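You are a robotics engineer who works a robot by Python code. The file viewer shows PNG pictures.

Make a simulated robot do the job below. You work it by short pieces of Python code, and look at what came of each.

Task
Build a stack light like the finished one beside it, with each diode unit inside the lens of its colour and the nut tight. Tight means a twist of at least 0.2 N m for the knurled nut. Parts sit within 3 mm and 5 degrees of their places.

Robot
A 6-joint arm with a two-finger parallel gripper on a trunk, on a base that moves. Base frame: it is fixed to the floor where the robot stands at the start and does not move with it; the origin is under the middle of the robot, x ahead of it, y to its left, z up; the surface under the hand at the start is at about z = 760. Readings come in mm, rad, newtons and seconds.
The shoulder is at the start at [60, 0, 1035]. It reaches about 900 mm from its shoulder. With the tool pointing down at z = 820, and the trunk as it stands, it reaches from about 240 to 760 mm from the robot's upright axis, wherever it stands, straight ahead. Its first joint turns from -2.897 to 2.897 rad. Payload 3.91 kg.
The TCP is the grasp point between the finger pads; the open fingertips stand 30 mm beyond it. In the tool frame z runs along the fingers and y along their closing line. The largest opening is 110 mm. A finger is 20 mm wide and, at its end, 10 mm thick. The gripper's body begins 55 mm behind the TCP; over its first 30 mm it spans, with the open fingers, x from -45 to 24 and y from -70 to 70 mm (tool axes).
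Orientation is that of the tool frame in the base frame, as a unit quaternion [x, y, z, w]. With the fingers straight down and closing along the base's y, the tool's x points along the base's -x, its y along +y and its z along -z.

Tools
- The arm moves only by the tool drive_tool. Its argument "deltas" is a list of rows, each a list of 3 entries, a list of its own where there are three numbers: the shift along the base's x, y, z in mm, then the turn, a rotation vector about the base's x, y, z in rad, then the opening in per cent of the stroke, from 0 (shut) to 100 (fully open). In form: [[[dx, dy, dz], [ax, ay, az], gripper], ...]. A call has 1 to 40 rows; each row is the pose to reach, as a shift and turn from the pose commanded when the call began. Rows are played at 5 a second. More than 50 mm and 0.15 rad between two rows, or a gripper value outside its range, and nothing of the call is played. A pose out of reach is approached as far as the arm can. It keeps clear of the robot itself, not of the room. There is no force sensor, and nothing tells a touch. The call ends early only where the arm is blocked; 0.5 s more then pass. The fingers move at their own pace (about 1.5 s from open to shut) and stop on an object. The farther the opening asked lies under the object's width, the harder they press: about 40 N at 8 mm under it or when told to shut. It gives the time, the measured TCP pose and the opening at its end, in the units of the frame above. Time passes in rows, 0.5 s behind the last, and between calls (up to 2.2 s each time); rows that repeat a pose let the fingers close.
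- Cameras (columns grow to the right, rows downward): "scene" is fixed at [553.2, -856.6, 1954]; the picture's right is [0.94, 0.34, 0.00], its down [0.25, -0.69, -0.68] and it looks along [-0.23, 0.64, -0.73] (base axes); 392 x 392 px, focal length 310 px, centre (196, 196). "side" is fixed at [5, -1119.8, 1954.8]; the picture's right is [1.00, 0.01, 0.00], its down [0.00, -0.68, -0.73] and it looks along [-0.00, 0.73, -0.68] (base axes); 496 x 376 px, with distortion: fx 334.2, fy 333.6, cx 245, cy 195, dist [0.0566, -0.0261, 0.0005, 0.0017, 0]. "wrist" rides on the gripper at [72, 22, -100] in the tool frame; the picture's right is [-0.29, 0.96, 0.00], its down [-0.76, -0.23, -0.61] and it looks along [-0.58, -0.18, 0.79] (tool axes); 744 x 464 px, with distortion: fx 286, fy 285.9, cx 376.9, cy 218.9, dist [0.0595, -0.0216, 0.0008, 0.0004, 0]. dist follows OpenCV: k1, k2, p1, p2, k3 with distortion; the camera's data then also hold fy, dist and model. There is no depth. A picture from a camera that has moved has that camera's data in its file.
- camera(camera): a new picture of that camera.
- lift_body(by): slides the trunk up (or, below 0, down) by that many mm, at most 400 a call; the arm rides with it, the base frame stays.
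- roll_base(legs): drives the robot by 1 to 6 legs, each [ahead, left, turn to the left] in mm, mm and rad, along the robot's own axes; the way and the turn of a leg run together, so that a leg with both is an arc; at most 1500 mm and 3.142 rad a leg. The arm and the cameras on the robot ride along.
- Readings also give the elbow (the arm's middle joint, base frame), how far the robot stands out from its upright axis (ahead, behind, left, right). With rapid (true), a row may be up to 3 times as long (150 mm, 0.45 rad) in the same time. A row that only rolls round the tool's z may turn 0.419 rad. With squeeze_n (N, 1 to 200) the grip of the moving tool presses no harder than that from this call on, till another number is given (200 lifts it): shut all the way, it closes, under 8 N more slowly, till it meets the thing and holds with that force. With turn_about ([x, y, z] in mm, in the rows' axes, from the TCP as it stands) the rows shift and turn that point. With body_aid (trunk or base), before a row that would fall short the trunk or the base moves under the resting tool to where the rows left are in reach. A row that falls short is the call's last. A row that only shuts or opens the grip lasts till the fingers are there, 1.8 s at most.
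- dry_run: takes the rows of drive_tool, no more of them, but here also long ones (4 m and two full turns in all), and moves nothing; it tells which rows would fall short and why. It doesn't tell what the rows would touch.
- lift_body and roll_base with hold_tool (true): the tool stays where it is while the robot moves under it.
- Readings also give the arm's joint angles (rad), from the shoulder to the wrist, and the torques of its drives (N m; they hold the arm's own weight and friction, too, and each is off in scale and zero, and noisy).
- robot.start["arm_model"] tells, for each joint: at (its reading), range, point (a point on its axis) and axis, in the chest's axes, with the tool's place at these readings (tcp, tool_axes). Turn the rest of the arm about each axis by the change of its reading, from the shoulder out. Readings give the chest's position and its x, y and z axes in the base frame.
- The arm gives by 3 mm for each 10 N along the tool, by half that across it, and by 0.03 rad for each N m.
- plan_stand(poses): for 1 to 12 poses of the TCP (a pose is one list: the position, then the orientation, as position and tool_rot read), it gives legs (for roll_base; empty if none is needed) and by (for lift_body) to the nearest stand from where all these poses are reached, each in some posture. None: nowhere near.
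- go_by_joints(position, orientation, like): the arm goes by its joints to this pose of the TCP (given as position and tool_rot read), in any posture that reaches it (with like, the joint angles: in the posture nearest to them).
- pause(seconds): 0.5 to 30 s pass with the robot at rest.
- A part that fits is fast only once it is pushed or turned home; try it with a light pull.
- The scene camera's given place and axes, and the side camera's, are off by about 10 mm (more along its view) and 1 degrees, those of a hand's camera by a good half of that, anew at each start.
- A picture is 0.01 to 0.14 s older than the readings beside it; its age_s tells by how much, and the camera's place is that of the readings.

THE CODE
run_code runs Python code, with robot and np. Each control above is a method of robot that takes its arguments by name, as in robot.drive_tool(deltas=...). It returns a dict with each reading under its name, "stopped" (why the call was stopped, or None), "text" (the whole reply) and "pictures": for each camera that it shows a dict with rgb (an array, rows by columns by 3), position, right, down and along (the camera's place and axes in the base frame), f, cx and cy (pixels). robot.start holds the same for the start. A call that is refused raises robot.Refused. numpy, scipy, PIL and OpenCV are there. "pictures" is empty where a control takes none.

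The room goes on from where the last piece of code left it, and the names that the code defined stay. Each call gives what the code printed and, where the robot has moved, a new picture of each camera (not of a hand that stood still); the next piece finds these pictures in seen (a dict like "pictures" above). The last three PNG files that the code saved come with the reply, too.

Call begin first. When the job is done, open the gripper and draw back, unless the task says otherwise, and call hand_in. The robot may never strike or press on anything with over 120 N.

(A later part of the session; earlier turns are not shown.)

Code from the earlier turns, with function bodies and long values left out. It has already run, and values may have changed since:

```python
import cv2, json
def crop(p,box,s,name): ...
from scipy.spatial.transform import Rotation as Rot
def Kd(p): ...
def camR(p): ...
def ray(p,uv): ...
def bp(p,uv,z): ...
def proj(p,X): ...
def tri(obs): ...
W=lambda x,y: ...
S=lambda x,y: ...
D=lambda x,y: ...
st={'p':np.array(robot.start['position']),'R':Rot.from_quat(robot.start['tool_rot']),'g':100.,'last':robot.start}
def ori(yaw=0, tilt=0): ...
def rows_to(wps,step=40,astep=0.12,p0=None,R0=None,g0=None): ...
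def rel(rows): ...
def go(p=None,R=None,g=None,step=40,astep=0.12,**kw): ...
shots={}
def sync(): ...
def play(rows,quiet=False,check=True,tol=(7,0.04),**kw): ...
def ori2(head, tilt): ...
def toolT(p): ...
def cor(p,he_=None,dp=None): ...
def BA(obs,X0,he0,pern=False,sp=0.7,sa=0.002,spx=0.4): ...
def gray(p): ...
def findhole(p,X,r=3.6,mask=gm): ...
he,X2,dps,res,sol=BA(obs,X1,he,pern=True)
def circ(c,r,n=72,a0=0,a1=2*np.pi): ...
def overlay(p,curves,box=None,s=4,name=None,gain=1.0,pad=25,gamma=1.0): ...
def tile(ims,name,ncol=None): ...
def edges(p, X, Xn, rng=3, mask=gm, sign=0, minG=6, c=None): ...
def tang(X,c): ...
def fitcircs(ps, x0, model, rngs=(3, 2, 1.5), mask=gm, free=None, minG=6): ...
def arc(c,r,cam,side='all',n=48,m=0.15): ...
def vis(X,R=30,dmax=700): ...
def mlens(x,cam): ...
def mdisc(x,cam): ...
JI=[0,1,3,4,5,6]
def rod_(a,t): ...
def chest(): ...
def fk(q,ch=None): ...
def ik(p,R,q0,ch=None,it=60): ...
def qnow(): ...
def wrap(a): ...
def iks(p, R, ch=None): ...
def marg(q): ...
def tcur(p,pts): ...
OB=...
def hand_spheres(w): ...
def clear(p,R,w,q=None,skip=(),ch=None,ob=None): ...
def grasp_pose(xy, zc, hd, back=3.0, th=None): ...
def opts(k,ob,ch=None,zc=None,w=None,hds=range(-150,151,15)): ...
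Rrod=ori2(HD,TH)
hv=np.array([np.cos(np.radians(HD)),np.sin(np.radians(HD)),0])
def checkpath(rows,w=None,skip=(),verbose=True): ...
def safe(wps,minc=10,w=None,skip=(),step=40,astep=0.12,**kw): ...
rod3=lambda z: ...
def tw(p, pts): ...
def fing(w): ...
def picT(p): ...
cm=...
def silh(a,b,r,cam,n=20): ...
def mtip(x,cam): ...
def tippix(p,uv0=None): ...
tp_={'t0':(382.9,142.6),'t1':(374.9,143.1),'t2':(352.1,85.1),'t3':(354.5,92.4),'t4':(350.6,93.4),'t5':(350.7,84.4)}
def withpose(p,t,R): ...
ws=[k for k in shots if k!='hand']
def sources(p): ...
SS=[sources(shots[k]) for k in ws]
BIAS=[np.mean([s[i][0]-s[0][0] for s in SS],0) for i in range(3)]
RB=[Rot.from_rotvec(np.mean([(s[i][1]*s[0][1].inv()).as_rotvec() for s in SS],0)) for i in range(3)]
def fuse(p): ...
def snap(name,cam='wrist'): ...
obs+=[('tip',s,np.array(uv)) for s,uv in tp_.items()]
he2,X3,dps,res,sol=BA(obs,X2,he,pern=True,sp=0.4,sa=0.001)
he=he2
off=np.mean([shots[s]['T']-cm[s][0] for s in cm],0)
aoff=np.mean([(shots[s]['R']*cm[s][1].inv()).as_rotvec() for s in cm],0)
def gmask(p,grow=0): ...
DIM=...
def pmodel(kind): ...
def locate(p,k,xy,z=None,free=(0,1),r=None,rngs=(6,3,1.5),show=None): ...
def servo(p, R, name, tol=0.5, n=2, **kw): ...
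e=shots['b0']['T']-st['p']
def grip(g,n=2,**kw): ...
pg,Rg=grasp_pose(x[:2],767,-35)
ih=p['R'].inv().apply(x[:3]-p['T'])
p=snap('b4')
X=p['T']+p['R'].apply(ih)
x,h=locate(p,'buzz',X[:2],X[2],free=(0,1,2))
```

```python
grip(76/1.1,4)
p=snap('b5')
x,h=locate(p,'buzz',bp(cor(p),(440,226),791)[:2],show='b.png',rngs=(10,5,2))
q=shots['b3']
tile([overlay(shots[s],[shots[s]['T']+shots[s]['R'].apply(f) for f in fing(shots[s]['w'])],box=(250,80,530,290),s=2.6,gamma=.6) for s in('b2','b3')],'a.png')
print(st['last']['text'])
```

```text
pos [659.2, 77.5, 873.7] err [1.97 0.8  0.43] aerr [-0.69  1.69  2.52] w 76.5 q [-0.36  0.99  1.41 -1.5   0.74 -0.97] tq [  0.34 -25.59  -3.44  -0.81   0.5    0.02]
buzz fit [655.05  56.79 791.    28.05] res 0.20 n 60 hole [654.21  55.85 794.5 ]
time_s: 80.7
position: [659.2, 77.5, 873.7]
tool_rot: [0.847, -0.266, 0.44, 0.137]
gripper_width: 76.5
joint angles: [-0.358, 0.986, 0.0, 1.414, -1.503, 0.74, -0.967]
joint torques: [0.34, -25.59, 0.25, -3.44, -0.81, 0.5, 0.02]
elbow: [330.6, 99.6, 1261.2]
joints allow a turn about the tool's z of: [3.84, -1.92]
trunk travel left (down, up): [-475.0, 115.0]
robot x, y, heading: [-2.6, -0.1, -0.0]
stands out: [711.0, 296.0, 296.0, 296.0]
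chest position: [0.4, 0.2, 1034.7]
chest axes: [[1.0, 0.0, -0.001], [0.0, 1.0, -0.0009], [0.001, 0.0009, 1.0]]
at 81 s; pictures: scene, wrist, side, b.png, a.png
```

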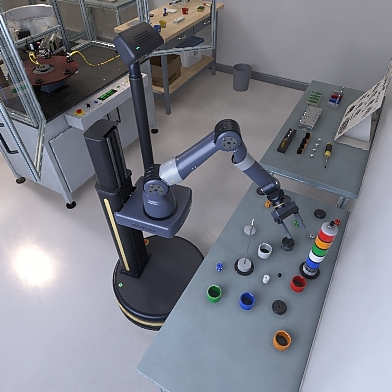

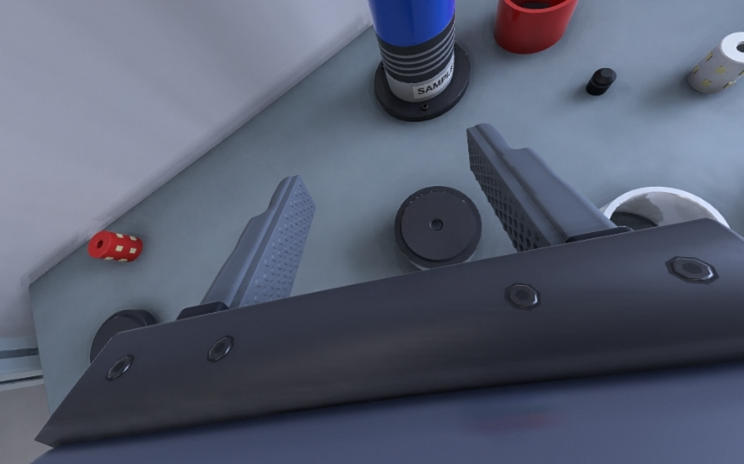

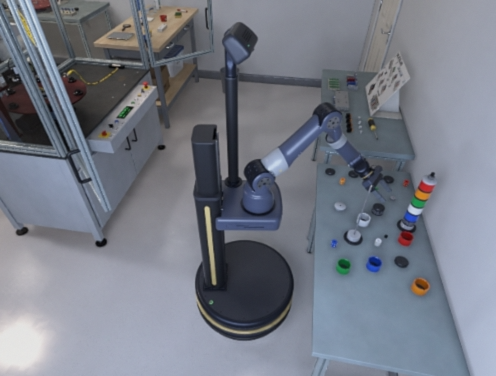

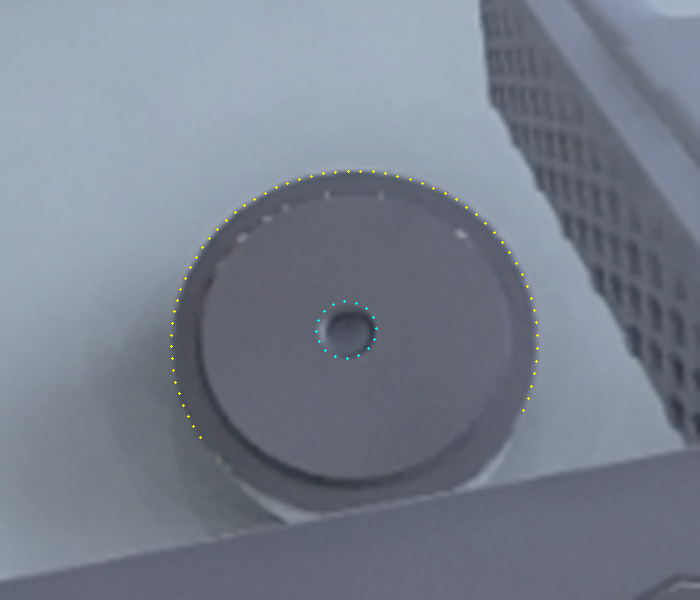

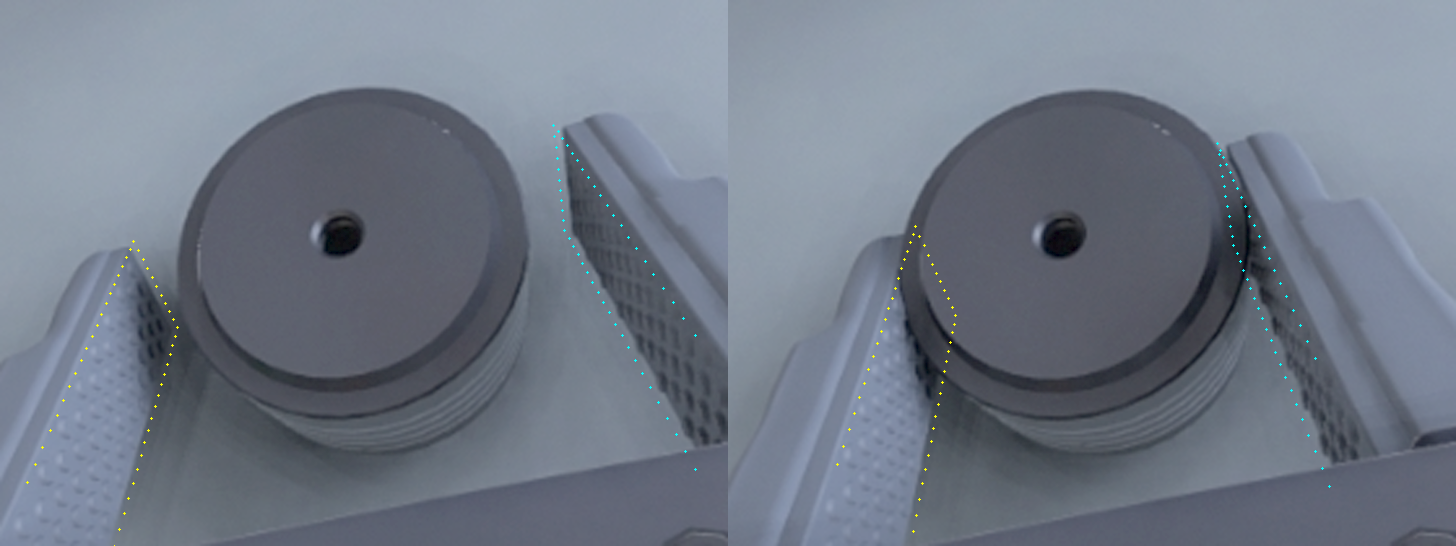

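```python
OB['buzz'][:2]=x[:2]
pg,Rg=grasp_pose(x[:2],765,-35,back=7)
e=p['T']-st['p']
safe([(pg+[0,0,50]-e*0.7,Rg),(pg-e*0.7,Rg,None,15)],skip=('buzz',))
p=snap('b6'); x,h=locate(p,'buzz',x[:2]); print('in tool',p['R'].inv().apply(x[:3]-p['T']),p['T']-pg)
pg,Rg=grasp_pose(x[:2],765,-35,back=7)
go(st['p']+pg-p['T'])
p=snap('b7'); x,h=locate(p,'buzz',x[:2]); print('in tool',p['R'].inv().apply(x[:3]-p['T']))
r=grip(0,1,squeeze_n=40); print(r['time_s'])
for i in range(3):
    r=robot.pause(seconds=0.5); st['last']=r; print(r['time_s'],r['gripper_width'])
p=snap('b8'); x,h=locate(p,'buzz',x[:2]); ih=p['R'].inv().apply(x[:3]-p['T']); print('in tool',ih)
go(st['p']+[0,0,4],step=2)
p=snap('b9'); X=p['T']+p['R'].apply(ih); x,h=locate(p,'buzz',X[:2],X[2]); print('in tool',p['R'].inv().apply(x[:3]-p['T']))
tile([overlay(shots[s],[[0,0,0]],box=(250,80,530,290),s=2.6,gamma=.6) for s in('b8','b9')],'a.png')
```

```text
path: clear 28 Lw row 4/5, joint margin 0.90, min|j6| 0.73, max dq 0.15
pos [648.5, 61.4, 792.4] err [ 3.8  -1.23  1.57] aerr [2.98 0.77 3.31] w 76.5 q [-0.34  1.15  1.42 -1.71  0.73 -0.71] tq [  0.45 -26.92  -2.38  -0.74   0.54   0.07]
buzz fit [655.41  56.16 791.    28.05] res 0.17 n 55 hole [654.6  55.6 794.5]
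in tool [ 5.73 -0.05  8.74] [ 1.47 -1.48  0.95]
pos [645.4, 63.0, 789.9] err [ 1.8  -0.49  0.02] aerr [2.7  2.72 0.46] w 76.5 q [-0.34  1.15  1.43 -1.72  0.73 -0.7 ] tq [  0.14 -25.69  -2.7   -0.73   0.71   0.07]
buzz fit [655.53  56.26 791.    28.05] res 0.15 n 54 hole [654.79  55.87 794.5 ]
in tool [ 8.59 -0.42  9.66]
pos [645.6, 62.5, 789.9] err [ 2.   -0.99  0.02] aerr [ 0.2   0.68 -0.67] w 54.5 q [-0.34  1.15  1.43 -1.72  0.74 -0.7 ] tq [ -0.04 -26.18  -2.66  -0.83   0.76   0.08]
84.0
84.5 54.5
85.0 54.5
85.5 54.5
buzz fit [654.71  55.85 791.    28.05] res 0.08 n 32 hole [654.03  55.29 794.5 ]
in tool [8.56 0.07 9.07]
pos [645.0, 63.1, 795.3] err [ 1.4  -0.39  1.42] aerr [1.89 0.15 0.21] w 54.5 q [-0.34  1.14  1.43 -1.71  0.74 -0.7 ] tq [  0.05 -26.86  -2.73  -0.57   0.77  -0.01]
buzz fit [654.42  55.99 795.76  28.05] res 0.09 n 32 hole [653.73  55.44 799.26]
in tool [8.57 0.06 9.07]
at 86 s; pictures: scene, wrist, side, a.png
```

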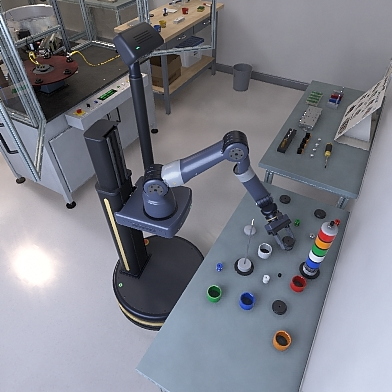

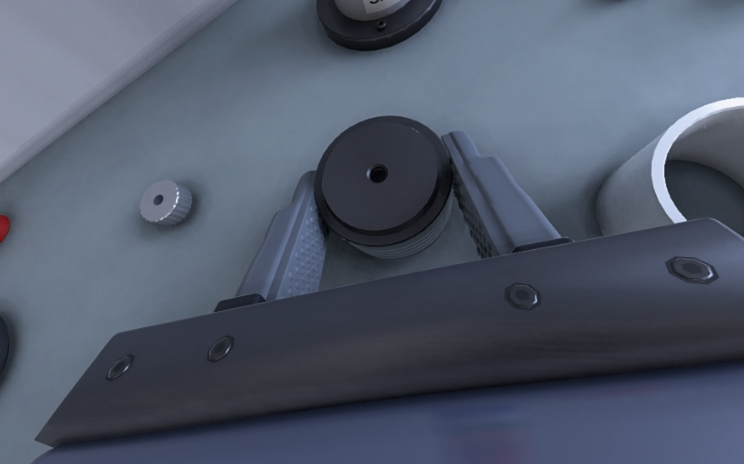

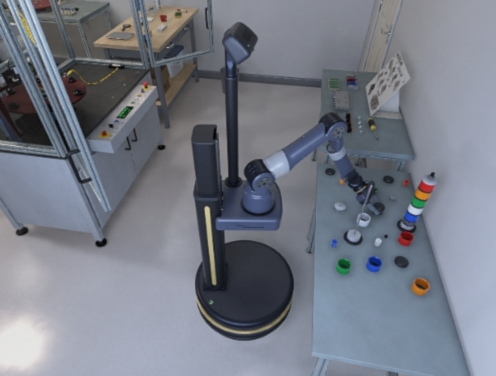

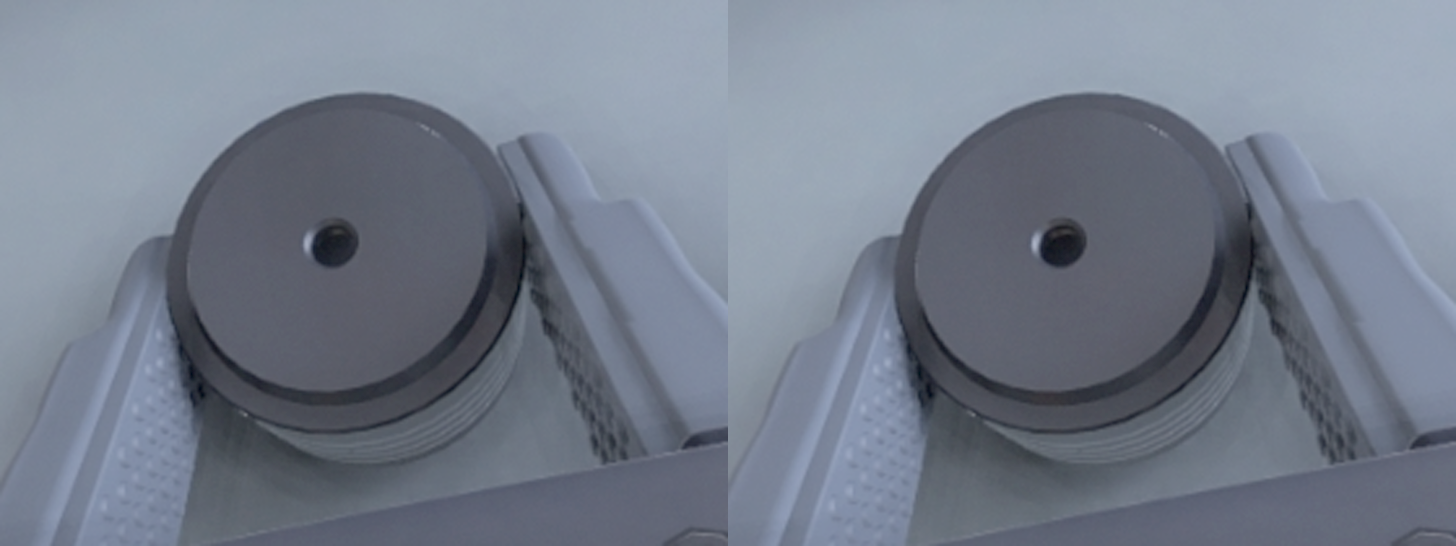

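```python
bodym=np.zeros((464,744),np.uint8); cv2.fillPoly(bodym,[np.array([(30,464),(30,436),(108,326),(720,210),(744,223),(744,464)])],1)
def inhand(name,k,ih,show=None,free=(0,1),rngs=(4,2,1.5),mask=None):
    p=snap(name); X=p['T']+p['R'].apply(ih); D=DIM[k[0]]
    x,e,n=fitcircs([p],[*X,D['r']],pmodel(k[0]),rngs=rngs,mask=gmask(p) if mask is None else mask,free=list(free))
    t=p['R'].inv().apply(x[:3]-p['T']); print(name,'in tool',t,'res %.2f n %d'%(e,n),'w',p['w'],'world',x[:3])
    if show: overlay(p,[c[0] for c in pmodel(k[0])(x,cor(p)['position'])],s=None,name=show,gamma=0.6 if k[0] in 'bd' else 1,pad=45)
    return t
p0=st['p'].copy()
play(rows_to([(p0+[15,0,4],),(p0+[0,15,2],),(p0+[0,0,8],),(p0,)]))
inhand('b10','b',ih)
st['last']=robot.pause(seconds=3)
inhand('b11','b',ih)
go(p0+[0,0,30],step=10); inhand('b12','b',ih,free=(0,1,2),mask=bodym); inhand('b12','b',ih,show='a.png',mask=bodym)
```

```text
pos [645.7, 63.1, 795.4] err [ 2.1  -0.39  1.52] aerr [ 0.2   0.68 -0.67] w 54.5 q [-0.34  1.14  1.43 -1.71  0.74 -0.71] tq [  0.08 -26.3   -3.05  -0.59   0.76   0.  ]
b10 in tool [8.57 0.03 9.07] res 0.09 n 33 w 54.5 world [654.79  56.89 796.51]
b11 in tool [8.57 0.07 9.07] res 0.09 n 32 w 54.5 world [654.7   57.01 796.41]
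pos [645.6, 64.2, 825.1] err [2.   0.71 1.22] aerr [1.89 0.15 0.21] w 54.5 q [-0.34  1.07  1.46 -1.66  0.73 -0.78] tq [  0.05 -26.43  -3.16  -0.65   0.76  -0.01]
b12 in tool [8.69 0.1  8.59] res 0.11 n 60 w 54.5 world [654.16  57.1  825.83]
b12 in tool [8.55 0.04 9.04] res 0.13 n 60 w 54.5 world [654.43  56.98 825.45]
at 91 s; pictures: scene, wrist, side, a.png
```

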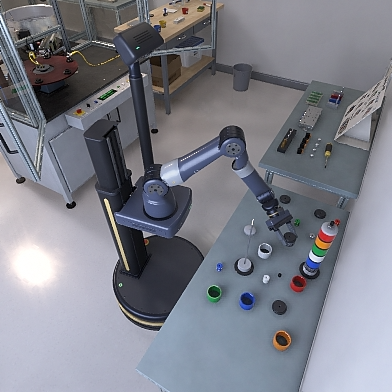

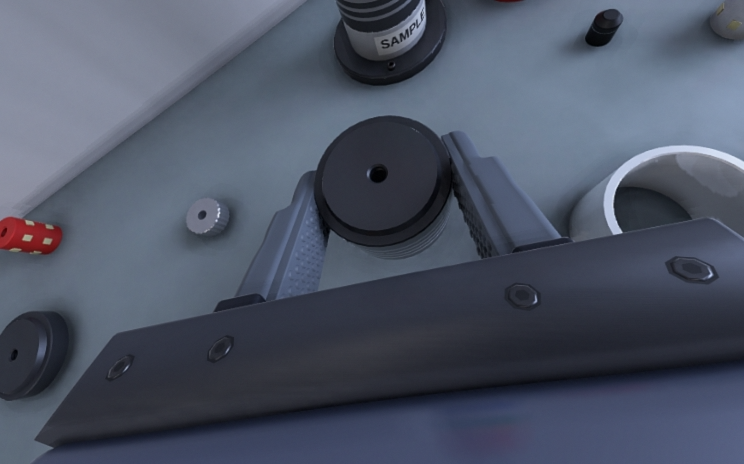

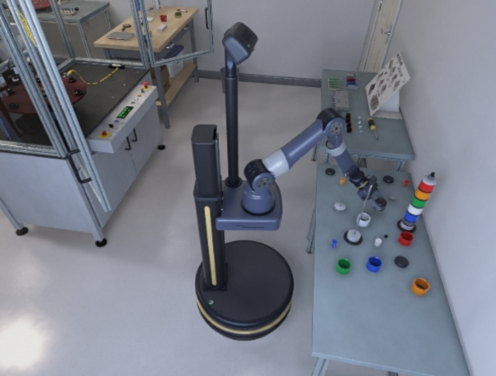

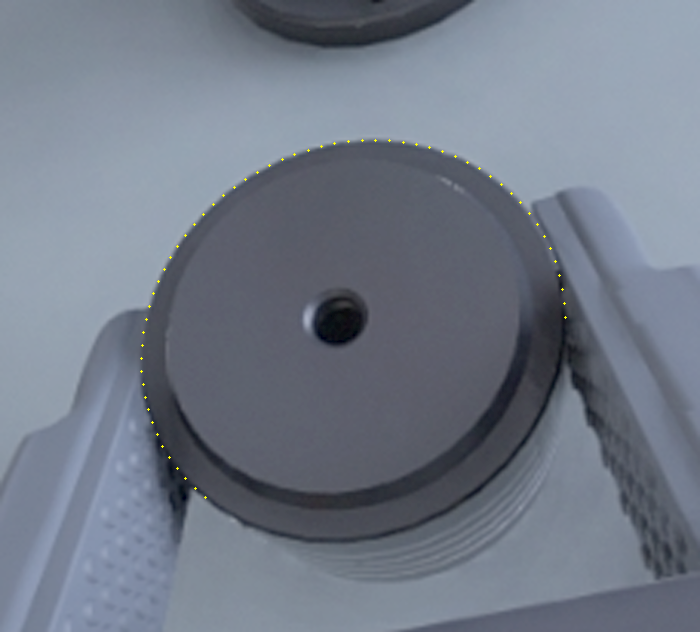

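```python
TIP=X3['tip'].copy(); rodxy=TIP[:2].copy(); OB['rod'][:2]=rodxy; OB['base'][:2]=rodxy
OB.pop('buzz'); held=dict(k='b',ih=np.array([8.56,0.05,9.05]),hb=31.)
def tcp_for(zb,xy=None,R=None):
    # TCP that puts the held part's underside centre at (xy, zb)
    R=R or Rrod; xy=rodxy if xy is None else xy
    return np.array([xy[0],xy[1],zb+held['hb']])-R.apply(held['ih'])
def part_at(p): 
    return p['T']+p['R'].apply(held['ih']+Rrod.inv().apply([0,0,-held['hb']]))
safe([(st['p']+[-20,20,150],),(tcp_for(1110)-hv*110,Rrod),(tcp_for(1100)-hv*65,Rrod)],w=56,step=25,astep=0.08)
inhand('b13','b',held['ih'],mask=bodym); p=shots['b13']; print(p['T']-st['p'],(p['R']*st['R'].inv()).as_rotvec()*1000)
overlay(p,[circ(TIP,2.3,12)],s=None,name='a.png',pad=20)
safe([(tcp_for(1100),Rrod),(tcp_for(1088),Rrod)],w=56,step=15,minc=5)
inhand('b14','b',held['ih'],mask=bodym); p=shots['b14']; print('part-tip',part_at(p)-TIP,(p['R']*Rrod.inv()).as_rotvec()*1000)
overlay(p,[np.array([rod3(z) for z in np.arange(790,1083,4)])],box=(280,90,500,300),s=4,name='b.png',gamma=.7);
```

```text
path: clear 58 Lw row 0/19, joint margin 0.42, min|j6| 0.74, max dq 0.08
pos [484.7, -38.5, 1130.3] err [1.58 1.05 1.12] aerr [-3.75 -5.14 -2.77] w 54.5 q [-0.31  0.38  1.52 -0.96  1.49 -1.22] tq [  0.06 -15.43  -5.    -1.58   0.37   0.04]
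b13 in tool [ 8.64 -0.21  9.16] res 0.16 n 60 w 54.5 world [ 485.83  -50.55 1130.58]
[ 0.37  1.23 -0.48] [-4.16 -5.3  -1.44]
path: clear 25 rod row 5/6, joint margin 0.54, min|j6| 1.34, max dq 0.03
pos [495.6, -103.2, 1118.2] err [1.2  0.37 1.02] aerr [ 3.03 -2.58  0.88] w 54.5 q [-0.15  0.38  1.55 -0.99  1.34 -1.28] tq [  0.54 -16.76  -4.94  -1.4    0.2    0.  ]
b14 in tool [ 8.54 -0.08  9.02] res 0.20 n 60 w 54.5 world [ 497.38 -115.13 1118.74]
part-tip [0.83 0.61 5.73] [ 2.96 -2.08  0.32]
at 98 s; pictures: scene, wrist, side, a.png, b.png
```

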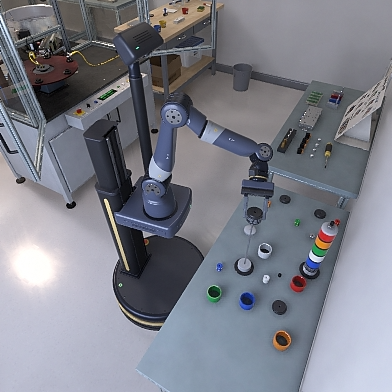

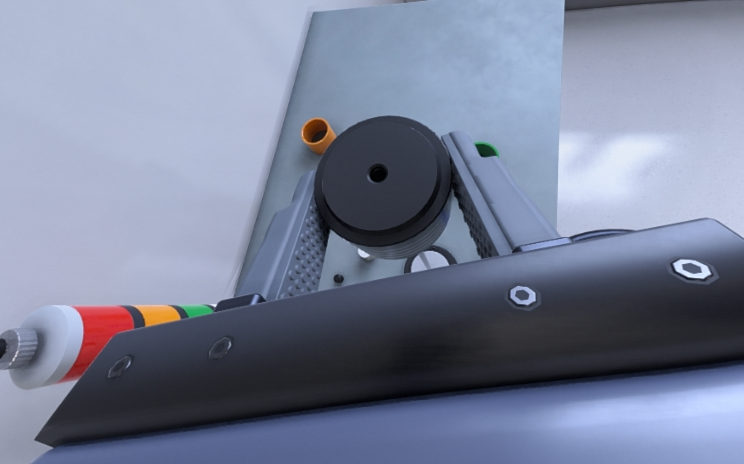

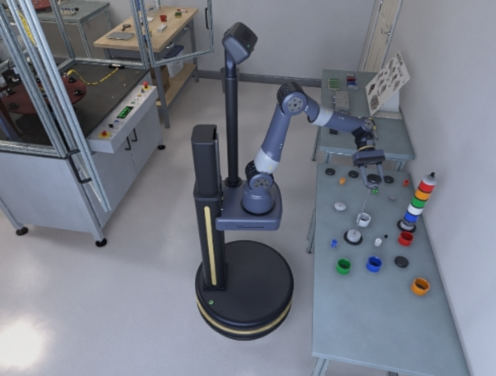

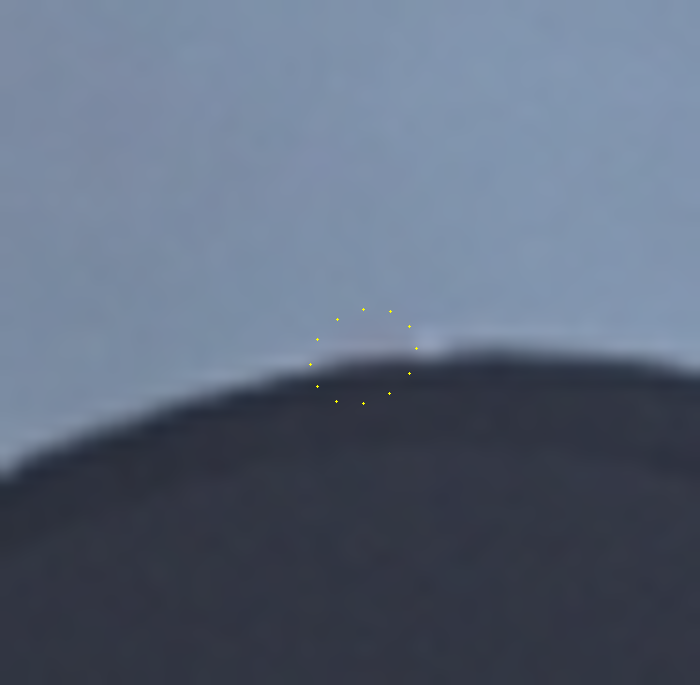

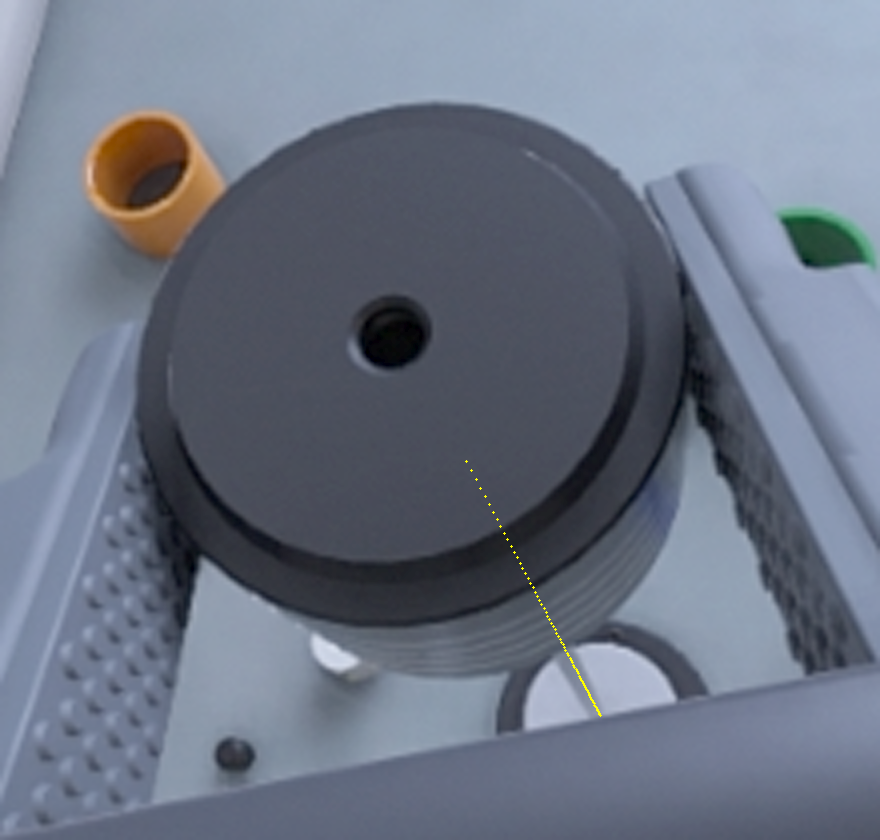

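```python
def tq(): return np.array(st['last']['joint torques'])[JI]
def fkT():
    f=fk(qnow()); return f[0]-BIAS[1]
def guarded(dz,step=2.,lim=4.0,verbose=True,base=None):
    # go down by dz in steps; stop when the shoulder torque shows an upward force
    n=int(np.ceil(dz/step-1e-9)); ts=[] if base is None else [base]
    for i in range(n):
        play([(st['p']-[0,0,dz/n],st['R'],st['g'])],quiet=True,check=False,tol=(12,0.06)); t=tq()
        d=t[1]-np.median([a[1] for a in ts]) if ts else 0
        if verbose: print('z %.1f'%st['p'][2],'dev',fkT()-st['p'],'tq',t,'d %.1f'%d,'w',st['last']['gripper_width'])
        if d>lim: print('CONTACT'); return False
        ts.append(t)
    return True
go(st['p']+[-0.7,-0.7,-1],quiet=True); p=snap('b15'); print('part-tip',part_at(p)-TIP)
ok=guarded(16)
inhand('b16','b',held['ih'],mask=bodym); p=shots['b16']; print('part-tip',part_at(p)-TIP)
```

```text
part-tip [0.64 0.08 5.28]
z 1114.2 dev [0.98 0.83 1.57] tq [  0.07 -15.89  -4.77  -1.56   0.24   0.03] d 0.0 w 54.5
z 1112.2 dev [0.22 1.19 0.56] tq [  0.19 -15.87  -4.75  -1.55   0.25   0.06] d 0.0 w 54.5
z 1110.2 dev [0.63 1.34 0.5 ] tq [  0.04 -15.35  -4.95  -1.49   0.23   0.07] d 0.5 w 54.5
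z 1108.2 dev [0.34 1.2  1.02] tq [ -0.02 -16.04  -4.69  -1.52   0.23   0.03] d -0.2 w 54.5
z 1106.2 dev [1.64 1.55 0.28] tq [  0.48 -16.26  -5.02  -1.43   0.31   0.02] d -0.4 w 54.5
z 1104.2 dev [0.83 1.21 1.4 ] tq [  0.49 -16.9   -4.7   -1.43   0.33   0.01] d -1.0 w 54.5
z 1102.2 dev [0.04 1.18 0.49] tq [  0.35 -15.86  -4.6   -1.37   0.41   0.05] d 0.1 w 54.5
z 1100.2 dev [0.39 1.25 0.22] tq [  0.38 -15.96  -4.38  -1.43   0.44   0.06] d -0.1 w 54.5
b16 in tool [ 8.55 -0.11  9.04] res 0.18 n 60 w 54.5 world [ 496.4  -115.38 1102.3 ]
part-tip [ -0.19   0.37 -10.71]
at 102 s; pictures: scene, wrist, side
```

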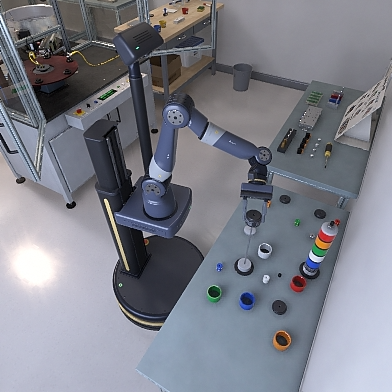

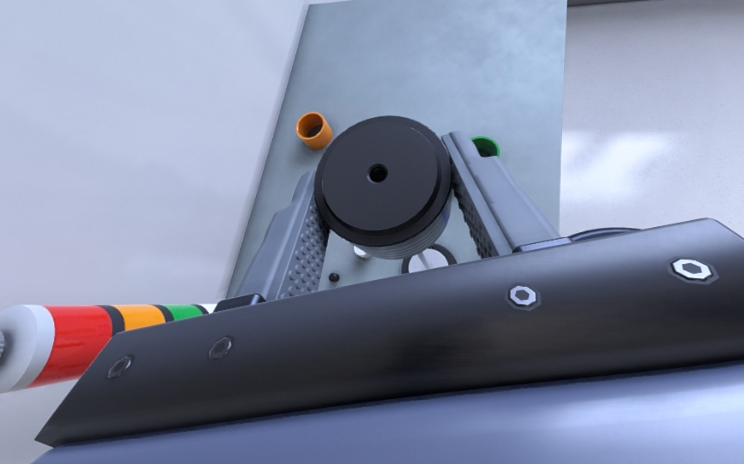

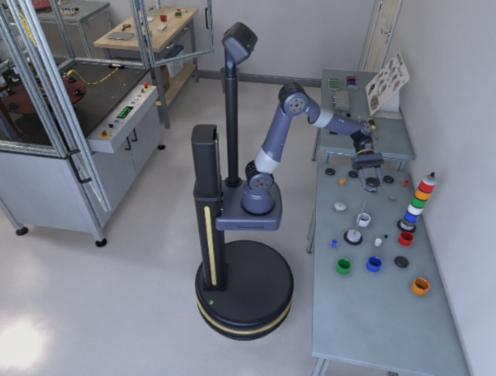

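```python
ok=guarded(30,5)
inhand('b17','b',held['ih'],mask=bodym); p=shots['b17']; print('part-tip',part_at(p)-TIP)
overlay(p,[circ(TIP,2.3,12)],box=(280,90,500,300),s=4,name='a.png',gamma=.7);
print(clear(tcp_for(790),Rrod,76,iks(tcp_for(790),Rrod)[0],skip=('rod','base')),clear(tcp_for(790),Rrod,76,iks(tcp_for(790),Rrod)[0],skip=('base',)))
```

```text
z 1095.2 dev [0.4  1.16 0.5 ] tq [  0.13 -16.87  -4.63  -1.55   0.3    0.07] d 0.0 w 54.5
z 1090.2 dev [1.41 1.08 0.19] tq [  0.77 -17.14  -4.48  -1.45   0.33  -0.02] d -0.3 w 54.5
z 1085.2 dev [1.12 1.31 1.  ] tq [  0.79 -16.59  -4.56  -1.61   0.38   0.05] d 0.4 w 54.5
z 1080.2 dev [1.52 1.36 1.95] tq [  0.81 -14.9   -3.82  -1.19   0.23   0.07] d 2.0 w 54.5
z 1075.2 dev [1.19 1.37 0.3 ] tq [  0.99 -16.91  -4.48  -1.82   0.53   0.04] d -0.2 w 54.5
z 1070.2 dev [0.89 1.29 0.58] tq [  1.08 -15.99  -4.18  -1.69   0.46   0.06] d 0.9 w 54.5
b17 in tool [ 8.55 -0.07  9.03] res 0.15 n 60 w 54.5 world [ 496.83 -115.94 1072.71]
part-tip [  0.22  -0.17 -40.3 ]
(np.float64(18.005615101286367), 'Lw') (np.float64(18.005615101286367), 'Lw')
at 105 s; pictures: scene, wrist, side, a.png
```

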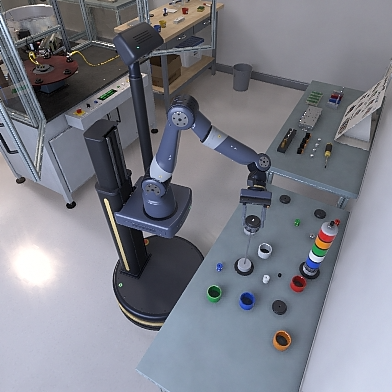

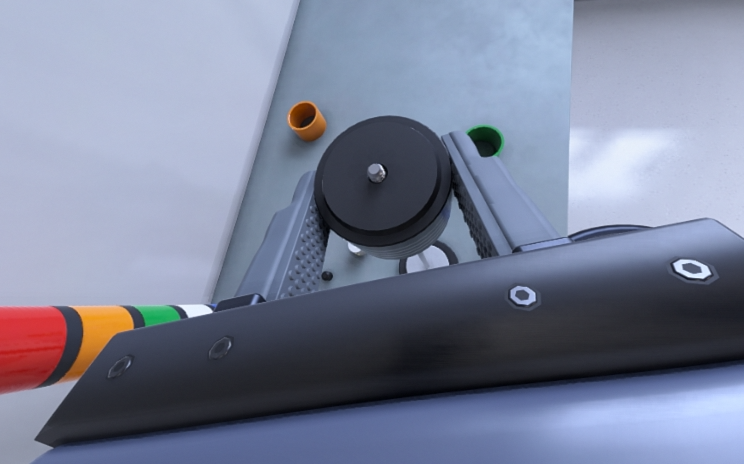

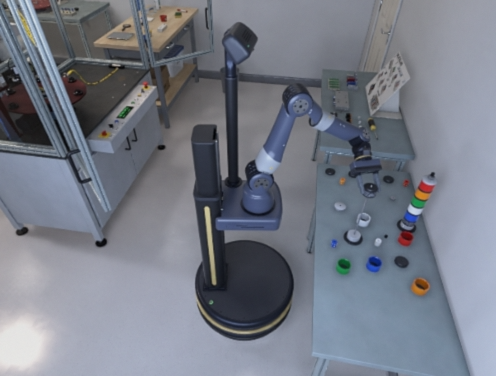

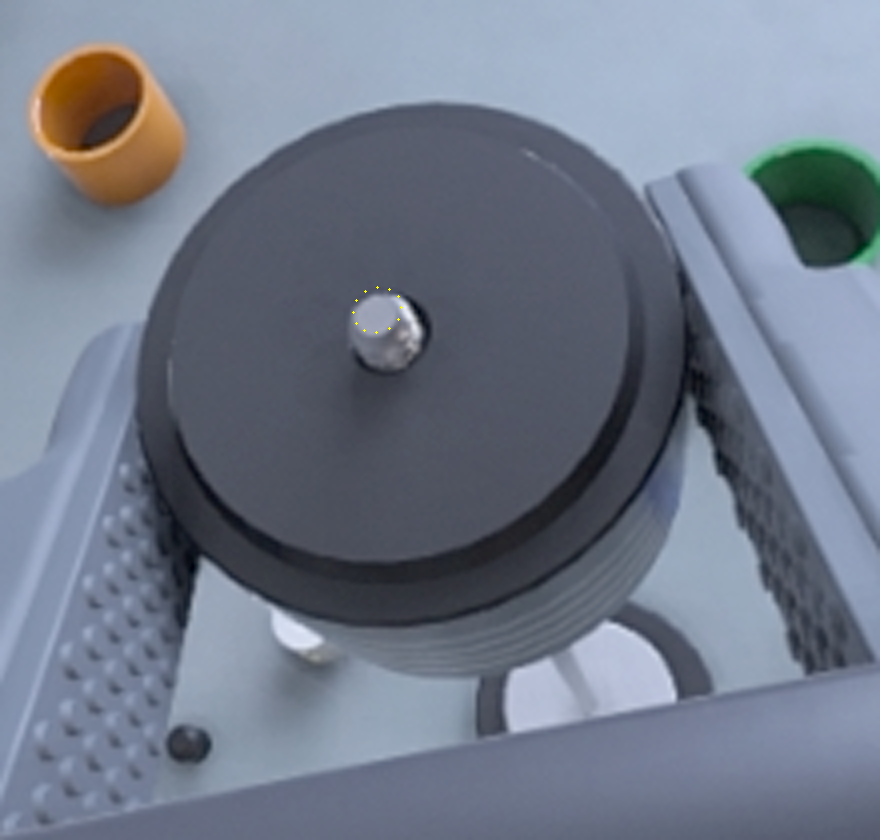

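```python
def slide(zb,step=15,lim=4.5,verbose=True):
    # slide the held part down the rod until its underside is at zb (commanded)
    z1=tcp_for(zb)[2]; n=int(np.ceil((st['p'][2]-z1)/step)); dz=(st['p'][2]-z1)/n; t0=tq(); out=[]
    for i in range(n):
        play([(st['p']-[0,0,dz/2],st['R'],st['g']),(st['p']-[0,0,dz],st['R'],st['g'])],quiet=True,check=False,tol=(9,0.05)); t=tq(); d=t[1]-t0[1]; dev=fkT()-st['p']
        if verbose: print('z %.1f'%st['p'][2],'dev',dev,'tq',t,'d %.1f'%d,'w',st['last']['gripper_width'])
        if d>lim or dev[2]>3.5 or st['last']['gripper_width']<held.get('w',0)-2: print('CONTACT/SLIP at',st['p'],dev,t); return False
        t0=t
    return True
held['w']=54.5
ok=slide(800)
inhand('b18','b',held['ih'],mask=bodym); p=shots['b18']; print('part',part_at(p))
```

```text
z 1056.0 dev [1.05 1.25 0.42] tq [  0.79 -17.89  -4.49  -1.58   0.24   0.01] d -1.9 w 54.5
z 1041.8 dev [1.45 1.34 1.54] tq [  0.14 -17.92  -4.39  -1.26   0.41  -0.01] d -0.0 w 54.5
z 1027.6 dev [1.18 2.09 0.74] tq [  0.27 -17.61  -3.86  -1.2    0.4    0.02] d 0.3 w 54.5
z 1013.5 dev [1.06 1.39 1.42] tq [  0.49 -18.83  -3.74  -1.2    0.51   0.03] d -1.2 w 54.5
z 999.3 dev [0.34 1.22 0.48] tq [  0.4  -18.04  -3.67  -1.19   0.5    0.05] d 0.8 w 54.5
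z 985.1 dev [1.22 1.32 0.48] tq [  1.08 -18.15  -3.57  -1.3    0.56   0.05] d -0.1 w 54.5
z 970.9 dev [0.43 1.21 0.73] tq [  1.3  -18.95  -3.14  -1.32   0.73   0.04] d -0.8 w 54.5
z 956.8 dev [1.23 1.48 0.12] tq [  1.16 -19.66  -3.36  -1.31   0.75   0.04] d -0.7 w 54.5
z 942.6 dev [1.12 1.39 0.45] tq [  1.06 -18.68  -2.81  -1.35   0.76   0.06] d 1.0 w 54.5
z 928.4 dev [ 0.98  1.23 -0.19] tq [  1.33 -20.91  -2.99  -1.17   0.74  -0.01] d -2.2 w 54.5
z 914.2 dev [ 1.15  1.32 -0.38] tq [  1.09 -19.86  -2.75  -1.36   0.78   0.08] d 1.1 w 54.5
z 900.1 dev [1.25 1.31 0.25] tq [  1.   -20.6   -2.52  -1.17   0.71   0.07] d -0.7 w 54.5
z 885.9 dev [1.2  1.48 0.46] tq [  1.04 -20.67  -2.7   -1.15   0.87   0.08] d -0.1 w 54.5
z 871.7 dev [1.17 1.45 0.58] tq [  0.54 -21.32  -2.12  -0.84   0.73   0.05] d -0.6 w 54.5
z 857.5 dev [ 0.65  1.34 -0.36] tq [  0.33 -21.47  -2.2   -0.7    0.76   0.06] d -0.1 w 54.5
z 843.4 dev [1.94 2.1  0.62] tq [  0.32 -22.18  -2.03  -0.66   0.74   0.07] d -0.7 w 54.5
z 829.2 dev [1.41 2.01 0.02] tq [  0.5  -22.16  -1.92  -0.56   0.79   0.03] d 0.0 w 54.5
b18 in tool [ 8.6  -0.05  9.1 ] res 0.20 n 56 w 54.5 world [ 497.14 -115.2   830.69]
part [ 497.04 -115.07  799.69]
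at 118 s; pictures: scene, wrist, side
```

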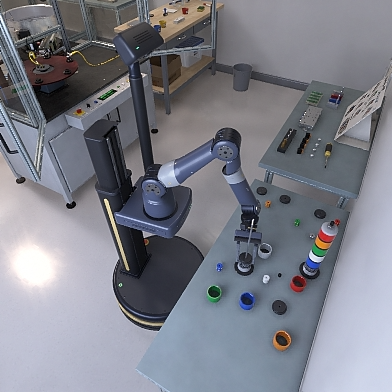

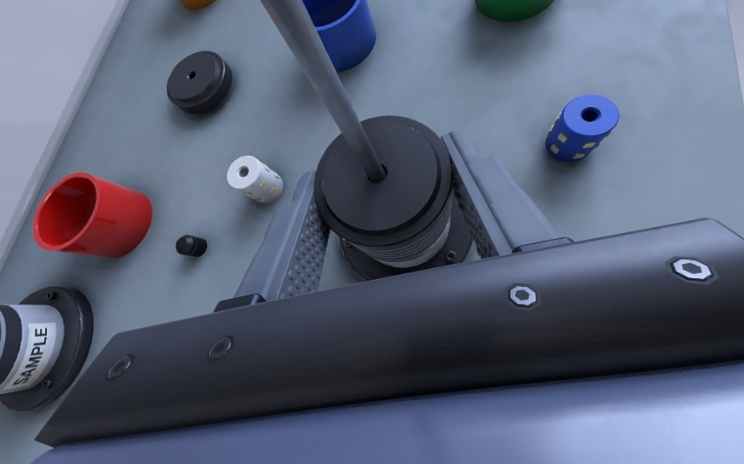

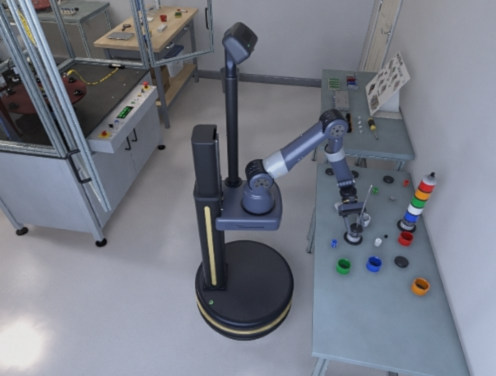

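```python
ok=guarded(15,1.5,lim=2.5,base=tq())
inhand('b19','b',held['ih'],mask=bodym); p=shots['b19']; print('part',part_at(p))
```

```text
z 827.7 dev [1.54 1.91 0.56] tq [  0.33 -22.07  -1.81  -0.75   0.86   0.09] d 0.1 w 54.5
z 826.2 dev [1.58 1.92 0.66] tq [  0.5  -22.14  -1.84  -0.88   0.75   0.06] d -0.0 w 54.5
z 824.7 dev [1.63 2.3  0.49] tq [ -0.07 -21.98  -1.98  -0.76   0.88   0.06] d 0.2 w 54.5
z 823.2 dev [ 1.59  2.08 -0.44] tq [  0.45 -22.46  -1.85  -0.81   0.85   0.09] d -0.4 w 54.5
z 821.7 dev [ 1.52  2.11 -1.06] tq [ -0.07 -22.74  -2.03  -0.57   0.9    0.  ] d -0.6 w 54.5
z 820.2 dev [1.54 2.01 0.33] tq [  0.03 -20.78  -1.7   -0.38   0.54   0.08] d 1.4 w 54.5
z 818.7 dev [2.32 2.14 2.13] tq [ -0.11 -18.79  -1.54   0.27   0.02   0.06] d 3.4 w 54.5
CONTACT
b19 in tool [ 8.61 -0.04  9.12] res 0.20 n 55 w 54.5 world [ 497.25 -115.18  821.83]
part [ 497.18 -115.06  790.83]
at 122 s; pictures: scene, wrist, side
```

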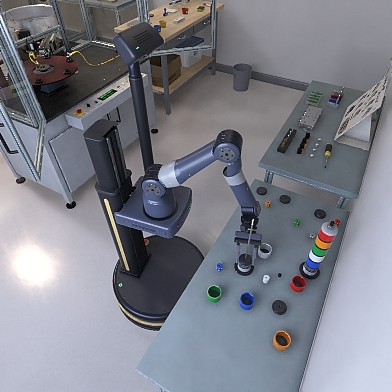

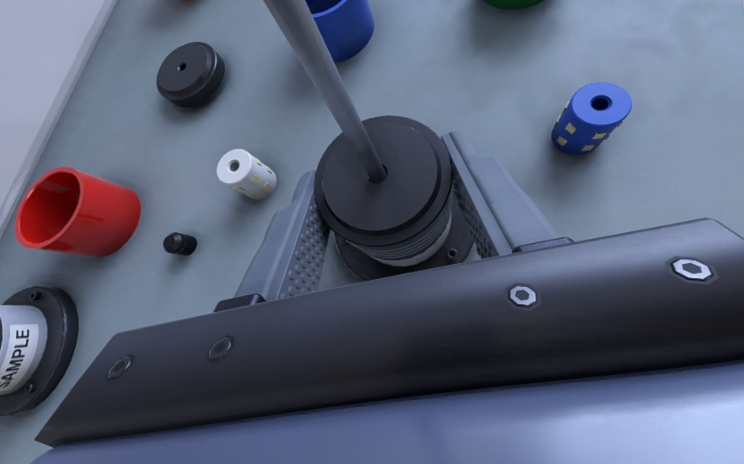

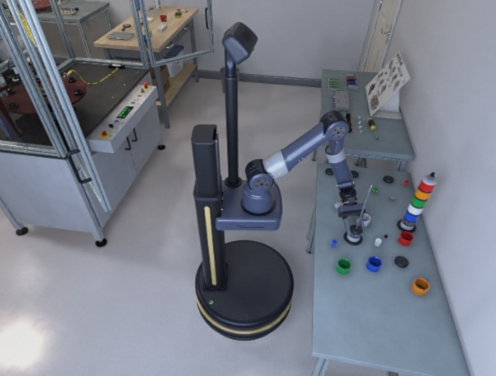

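```python
SIG=np.array([.3,.5,.2,.1,.07,.04])
def force(t,t0,pt=None):
    tcp,M,Ps,As=fk(qnow()); pt=tcp+M@[0,0,15] if pt is None else pt
    J=np.cross(As,(pt-Ps)/1000.)
    return np.linalg.lstsq(J/SIG[:,None],-(t-t0)/SIG,rcond=None)[0]
print(force(tq(),np.array([.3,-22.3,-1.9,-.75,.85,.06])))
def release(w=76,lift=2.0):
    play([(st['p']+[0,0,lift],st['R'],st['g'])],quiet=True,check=False)
    grip(w/1.1,1,quiet=True); print('open',st['last']['gripper_width'])
release()
stack=dict(z=821.5)   # shoulder on which the next lens sits
OB['stack']=[*rodxy,28,826]
safe([(st['p']+[0,0,35]-hv*15,None,None,15),(st['p']+[0,0,70]-hv*90,None,None,30)],skip=('stack','base'))
p=snap('r0'); x,h=locate(p,'buzz',rodxy,821.5,show='a.png')
def hover(k,hd,zc,back,w,via=(),hz=50,minc=10):
    pg,Rg=grasp_pose(OB[k][:2],zc,hd,back)
    safe(list(via)+[(pg+[0,0,hz+50],Rg,w/1.1),(pg+[0,0,hz],Rg,w/1.1)],minc=minc,quiet=True)
    p=snap(k+'_h'); x,h=locate(p,k,OB[k][:2],show='b.png'); OB[k][:2]=x[:2]
    return x
x=hover('ub',-62,765,6,46,via=[([380,-20,920],None,46/1.1)])
```

```text
[ 1.21 -1.37  5.41]
open 75.5
path: clear 31 rod row 0/6, joint margin 0.83, min|j6| 1.03, max dq 0.06
pos [479.3, -16.3, 891.2] err [ 1.23 -0.67  0.52] aerr [ 2.    1.71 -2.86] w 75.5 q [-0.36  0.83  1.7  -1.05  1.18 -0.66] tq [  0.46 -20.36  -2.59  -0.7    0.72   0.  ]
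buzz fit [ 497.34 -115.27  821.5    28.05] res 0.10 n 57 hole [ 496.9 -115.2  825. ]
path: clear 30 ub row 8/9, joint margin 0.42, min|j6| 0.86, max dq 0.26
ub fit [ 399.27 -157.47  787.6    12.  ] res 0.21 n 60 hole [ 399.21 -158.48  786.8 ]
at 127 s; pictures: scene, wrist, side, a.png, b.png
```

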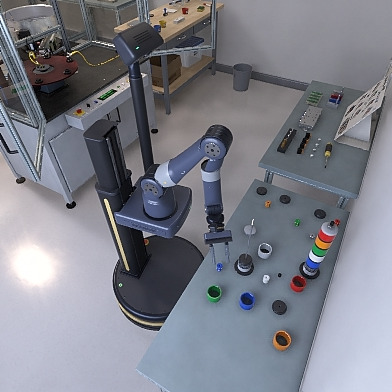

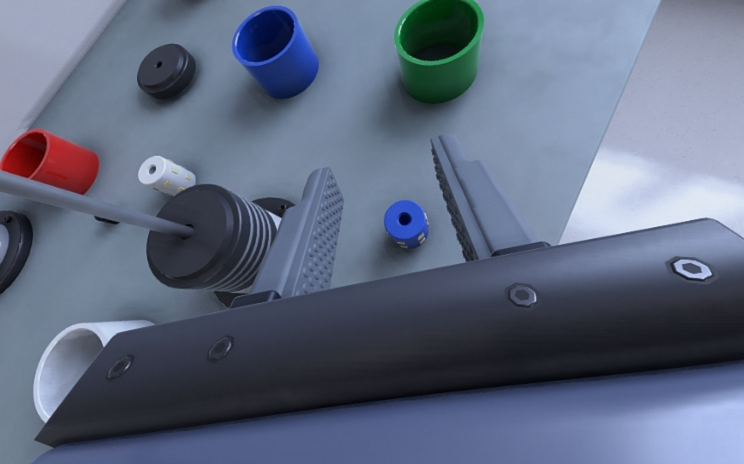

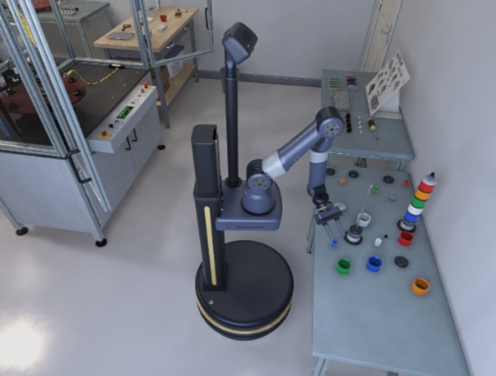

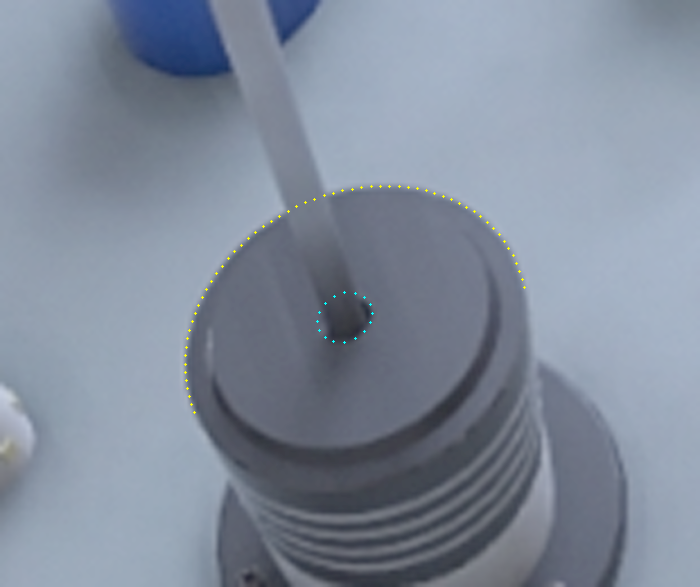

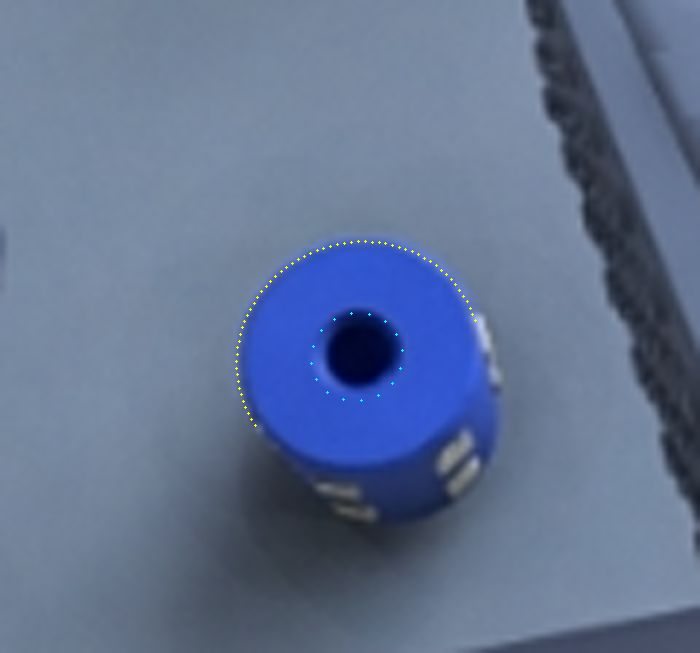

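```python
def pmodel(kind):
    def m(x,cam):
        if kind=='L': return [arc(x[:3],x[3],cam,'far',60),arc(x[:3],x[3]-3.4,cam,'near',40)]
        if kind in 'un': return [arc(x[:3],x[3],cam,'far',40,m=0.15),arc(x[:3],x[3]-0.25,cam,'near',20,m=0.3)]
        return [arc(x[:3],x[3],cam,'far',60,m=0.05)]
    return m
locate(shots['ub_h'],'ub',OB['ub'][:2],free=(0,1,3))
HB={'u':27.6,'L':36.,'d':11.,'l':11.,'b':31.}
def pick(k,hd,zc,back,sq=40,show='a.png'):
    global held
    kind=k[0]; fr=(0,1,3) if kind=='u' else (0,1)
    p=shots[k+'_h']; x,h=locate(p,k,OB[k][:2],free=fr)
    pg,Rg=grasp_pose(x[:2],zc,hd,back); e=p['T']-st['p']
    safe([(pg+[0,0,35]-e*0.7,Rg),(pg+[0,0,3]-e*0.7,Rg,None,12)],skip=(k,),quiet=True,minc=5)
    for i in range(3):
        p=snap(k+'_g'); x,h=locate(p,k,x[:2],free=fr); pg,Rg=grasp_pose(x[:2],zc,hd,back); e=pg-p['T']; ea=(Rg*p['R'].inv()).as_rotvec()
        print(' to go',e,ea*1000)
        if i>0 and np.linalg.norm(e)<1.2: break
        if np.linalg.norm(e)>9: raise RuntimeError('big')
        if i<2: go(st['p']+e*(1 if i==0 else .7),Rot.from_rotvec(ea*.7)*st['R'],quiet=True)
    t0=tq(); grip(0,1,squeeze_n=sq,quiet=True); st['last']=robot.pause(seconds=0.8); print(' width',st['last']['gripper_width'],'F',force(tq(),t0))
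    p=snap(k+'_c'); x,h=locate(p,k,x[:2],free=fr,rngs=(4,2,1.5)); ih=p['R'].inv().apply(x[:3]-p['T']); print(' in tool',ih)
    go(st['p']+[0,0,6],step=2,quiet=True)
    ih1=inhand(k+'_l',k,ih,free=fr,mask=bodym)
    if np.linalg.norm(ih1-ih)>0.8 or abs(st['last']['gripper_width']-p['w'])>0.6: raise RuntimeError('slip?')
    go(st['p']+[0,0,24],step=8,quiet=True)
    ih1=inhand(k+'_l',k,ih,free=fr,mask=bodym,show=show)
    if np.linalg.norm(ih1-ih)>0.8 or abs(st['last']['gripper_width']-p['w'])>0.6: raise RuntimeError('slip?')
    held=dict(k=kind,name=k,ih=ih1,hb=HB[kind],w=p['w'],fr=fr); OB.pop(k)
pick('ub',-62,765,6)
```

```text
ub fit [ 399.53 -157.82  787.6    11.66] res 0.15 n 60 hole [ 399.25 -158.51  786.8 ]
ub fit [ 399.53 -157.82  787.6    11.66] res 0.15 n 60 hole [ 399.25 -158.51  786.8 ]
path: clear 27 base row 3/4, joint margin 0.46, min|j6| 0.95, max dq 0.07
ub fit [ 399.32 -158.04  787.6    11.57] res 0.18 n 60 hole [ 399.09 -158.75  786.8 ]
 to go [-0.35 -0.21 -2.21] [1.16 0.67 2.83]
ub fit [ 400.31 -158.08  787.6    11.68] res 0.16 n 60 hole [ 400.08 -158.79  786.8 ]
 to go [ 0.55 -0.57 -2.03] [1.5  1.72 2.36]
ub fit [ 400.64 -158.7   787.6    11.68] res 0.12 n 60 hole [ 400.36 -159.5   786.8 ]
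 to go [ 0.08 -0.81 -0.17] [2.12 1.64 2.73]
 width 22.3 F [-0.49  0.1   0.98]
code11:55: RuntimeWarning: invalid value encountered in arccos
  h=np.arccos(min(1,r/D)) if D>r else 0
ub fit [ 400.12 -158.59  787.6    11.59] res 0.10 n 39 hole [ 400.04 -159.44  786.8 ]
 in tool [ 5.48  0.21 12.67]
ub_l in tool [ 5.49  0.14 12.68] res 0.12 n 60 w 22.4 world [ 398.33 -157.9   792.79]
ub_l in tool [ 5.49  0.15 12.68] res 0.11 n 60 w 22.4 world [ 398.88 -156.96  816.8 ]
at 133 s; pictures: scene, wrist, side, a.png
```

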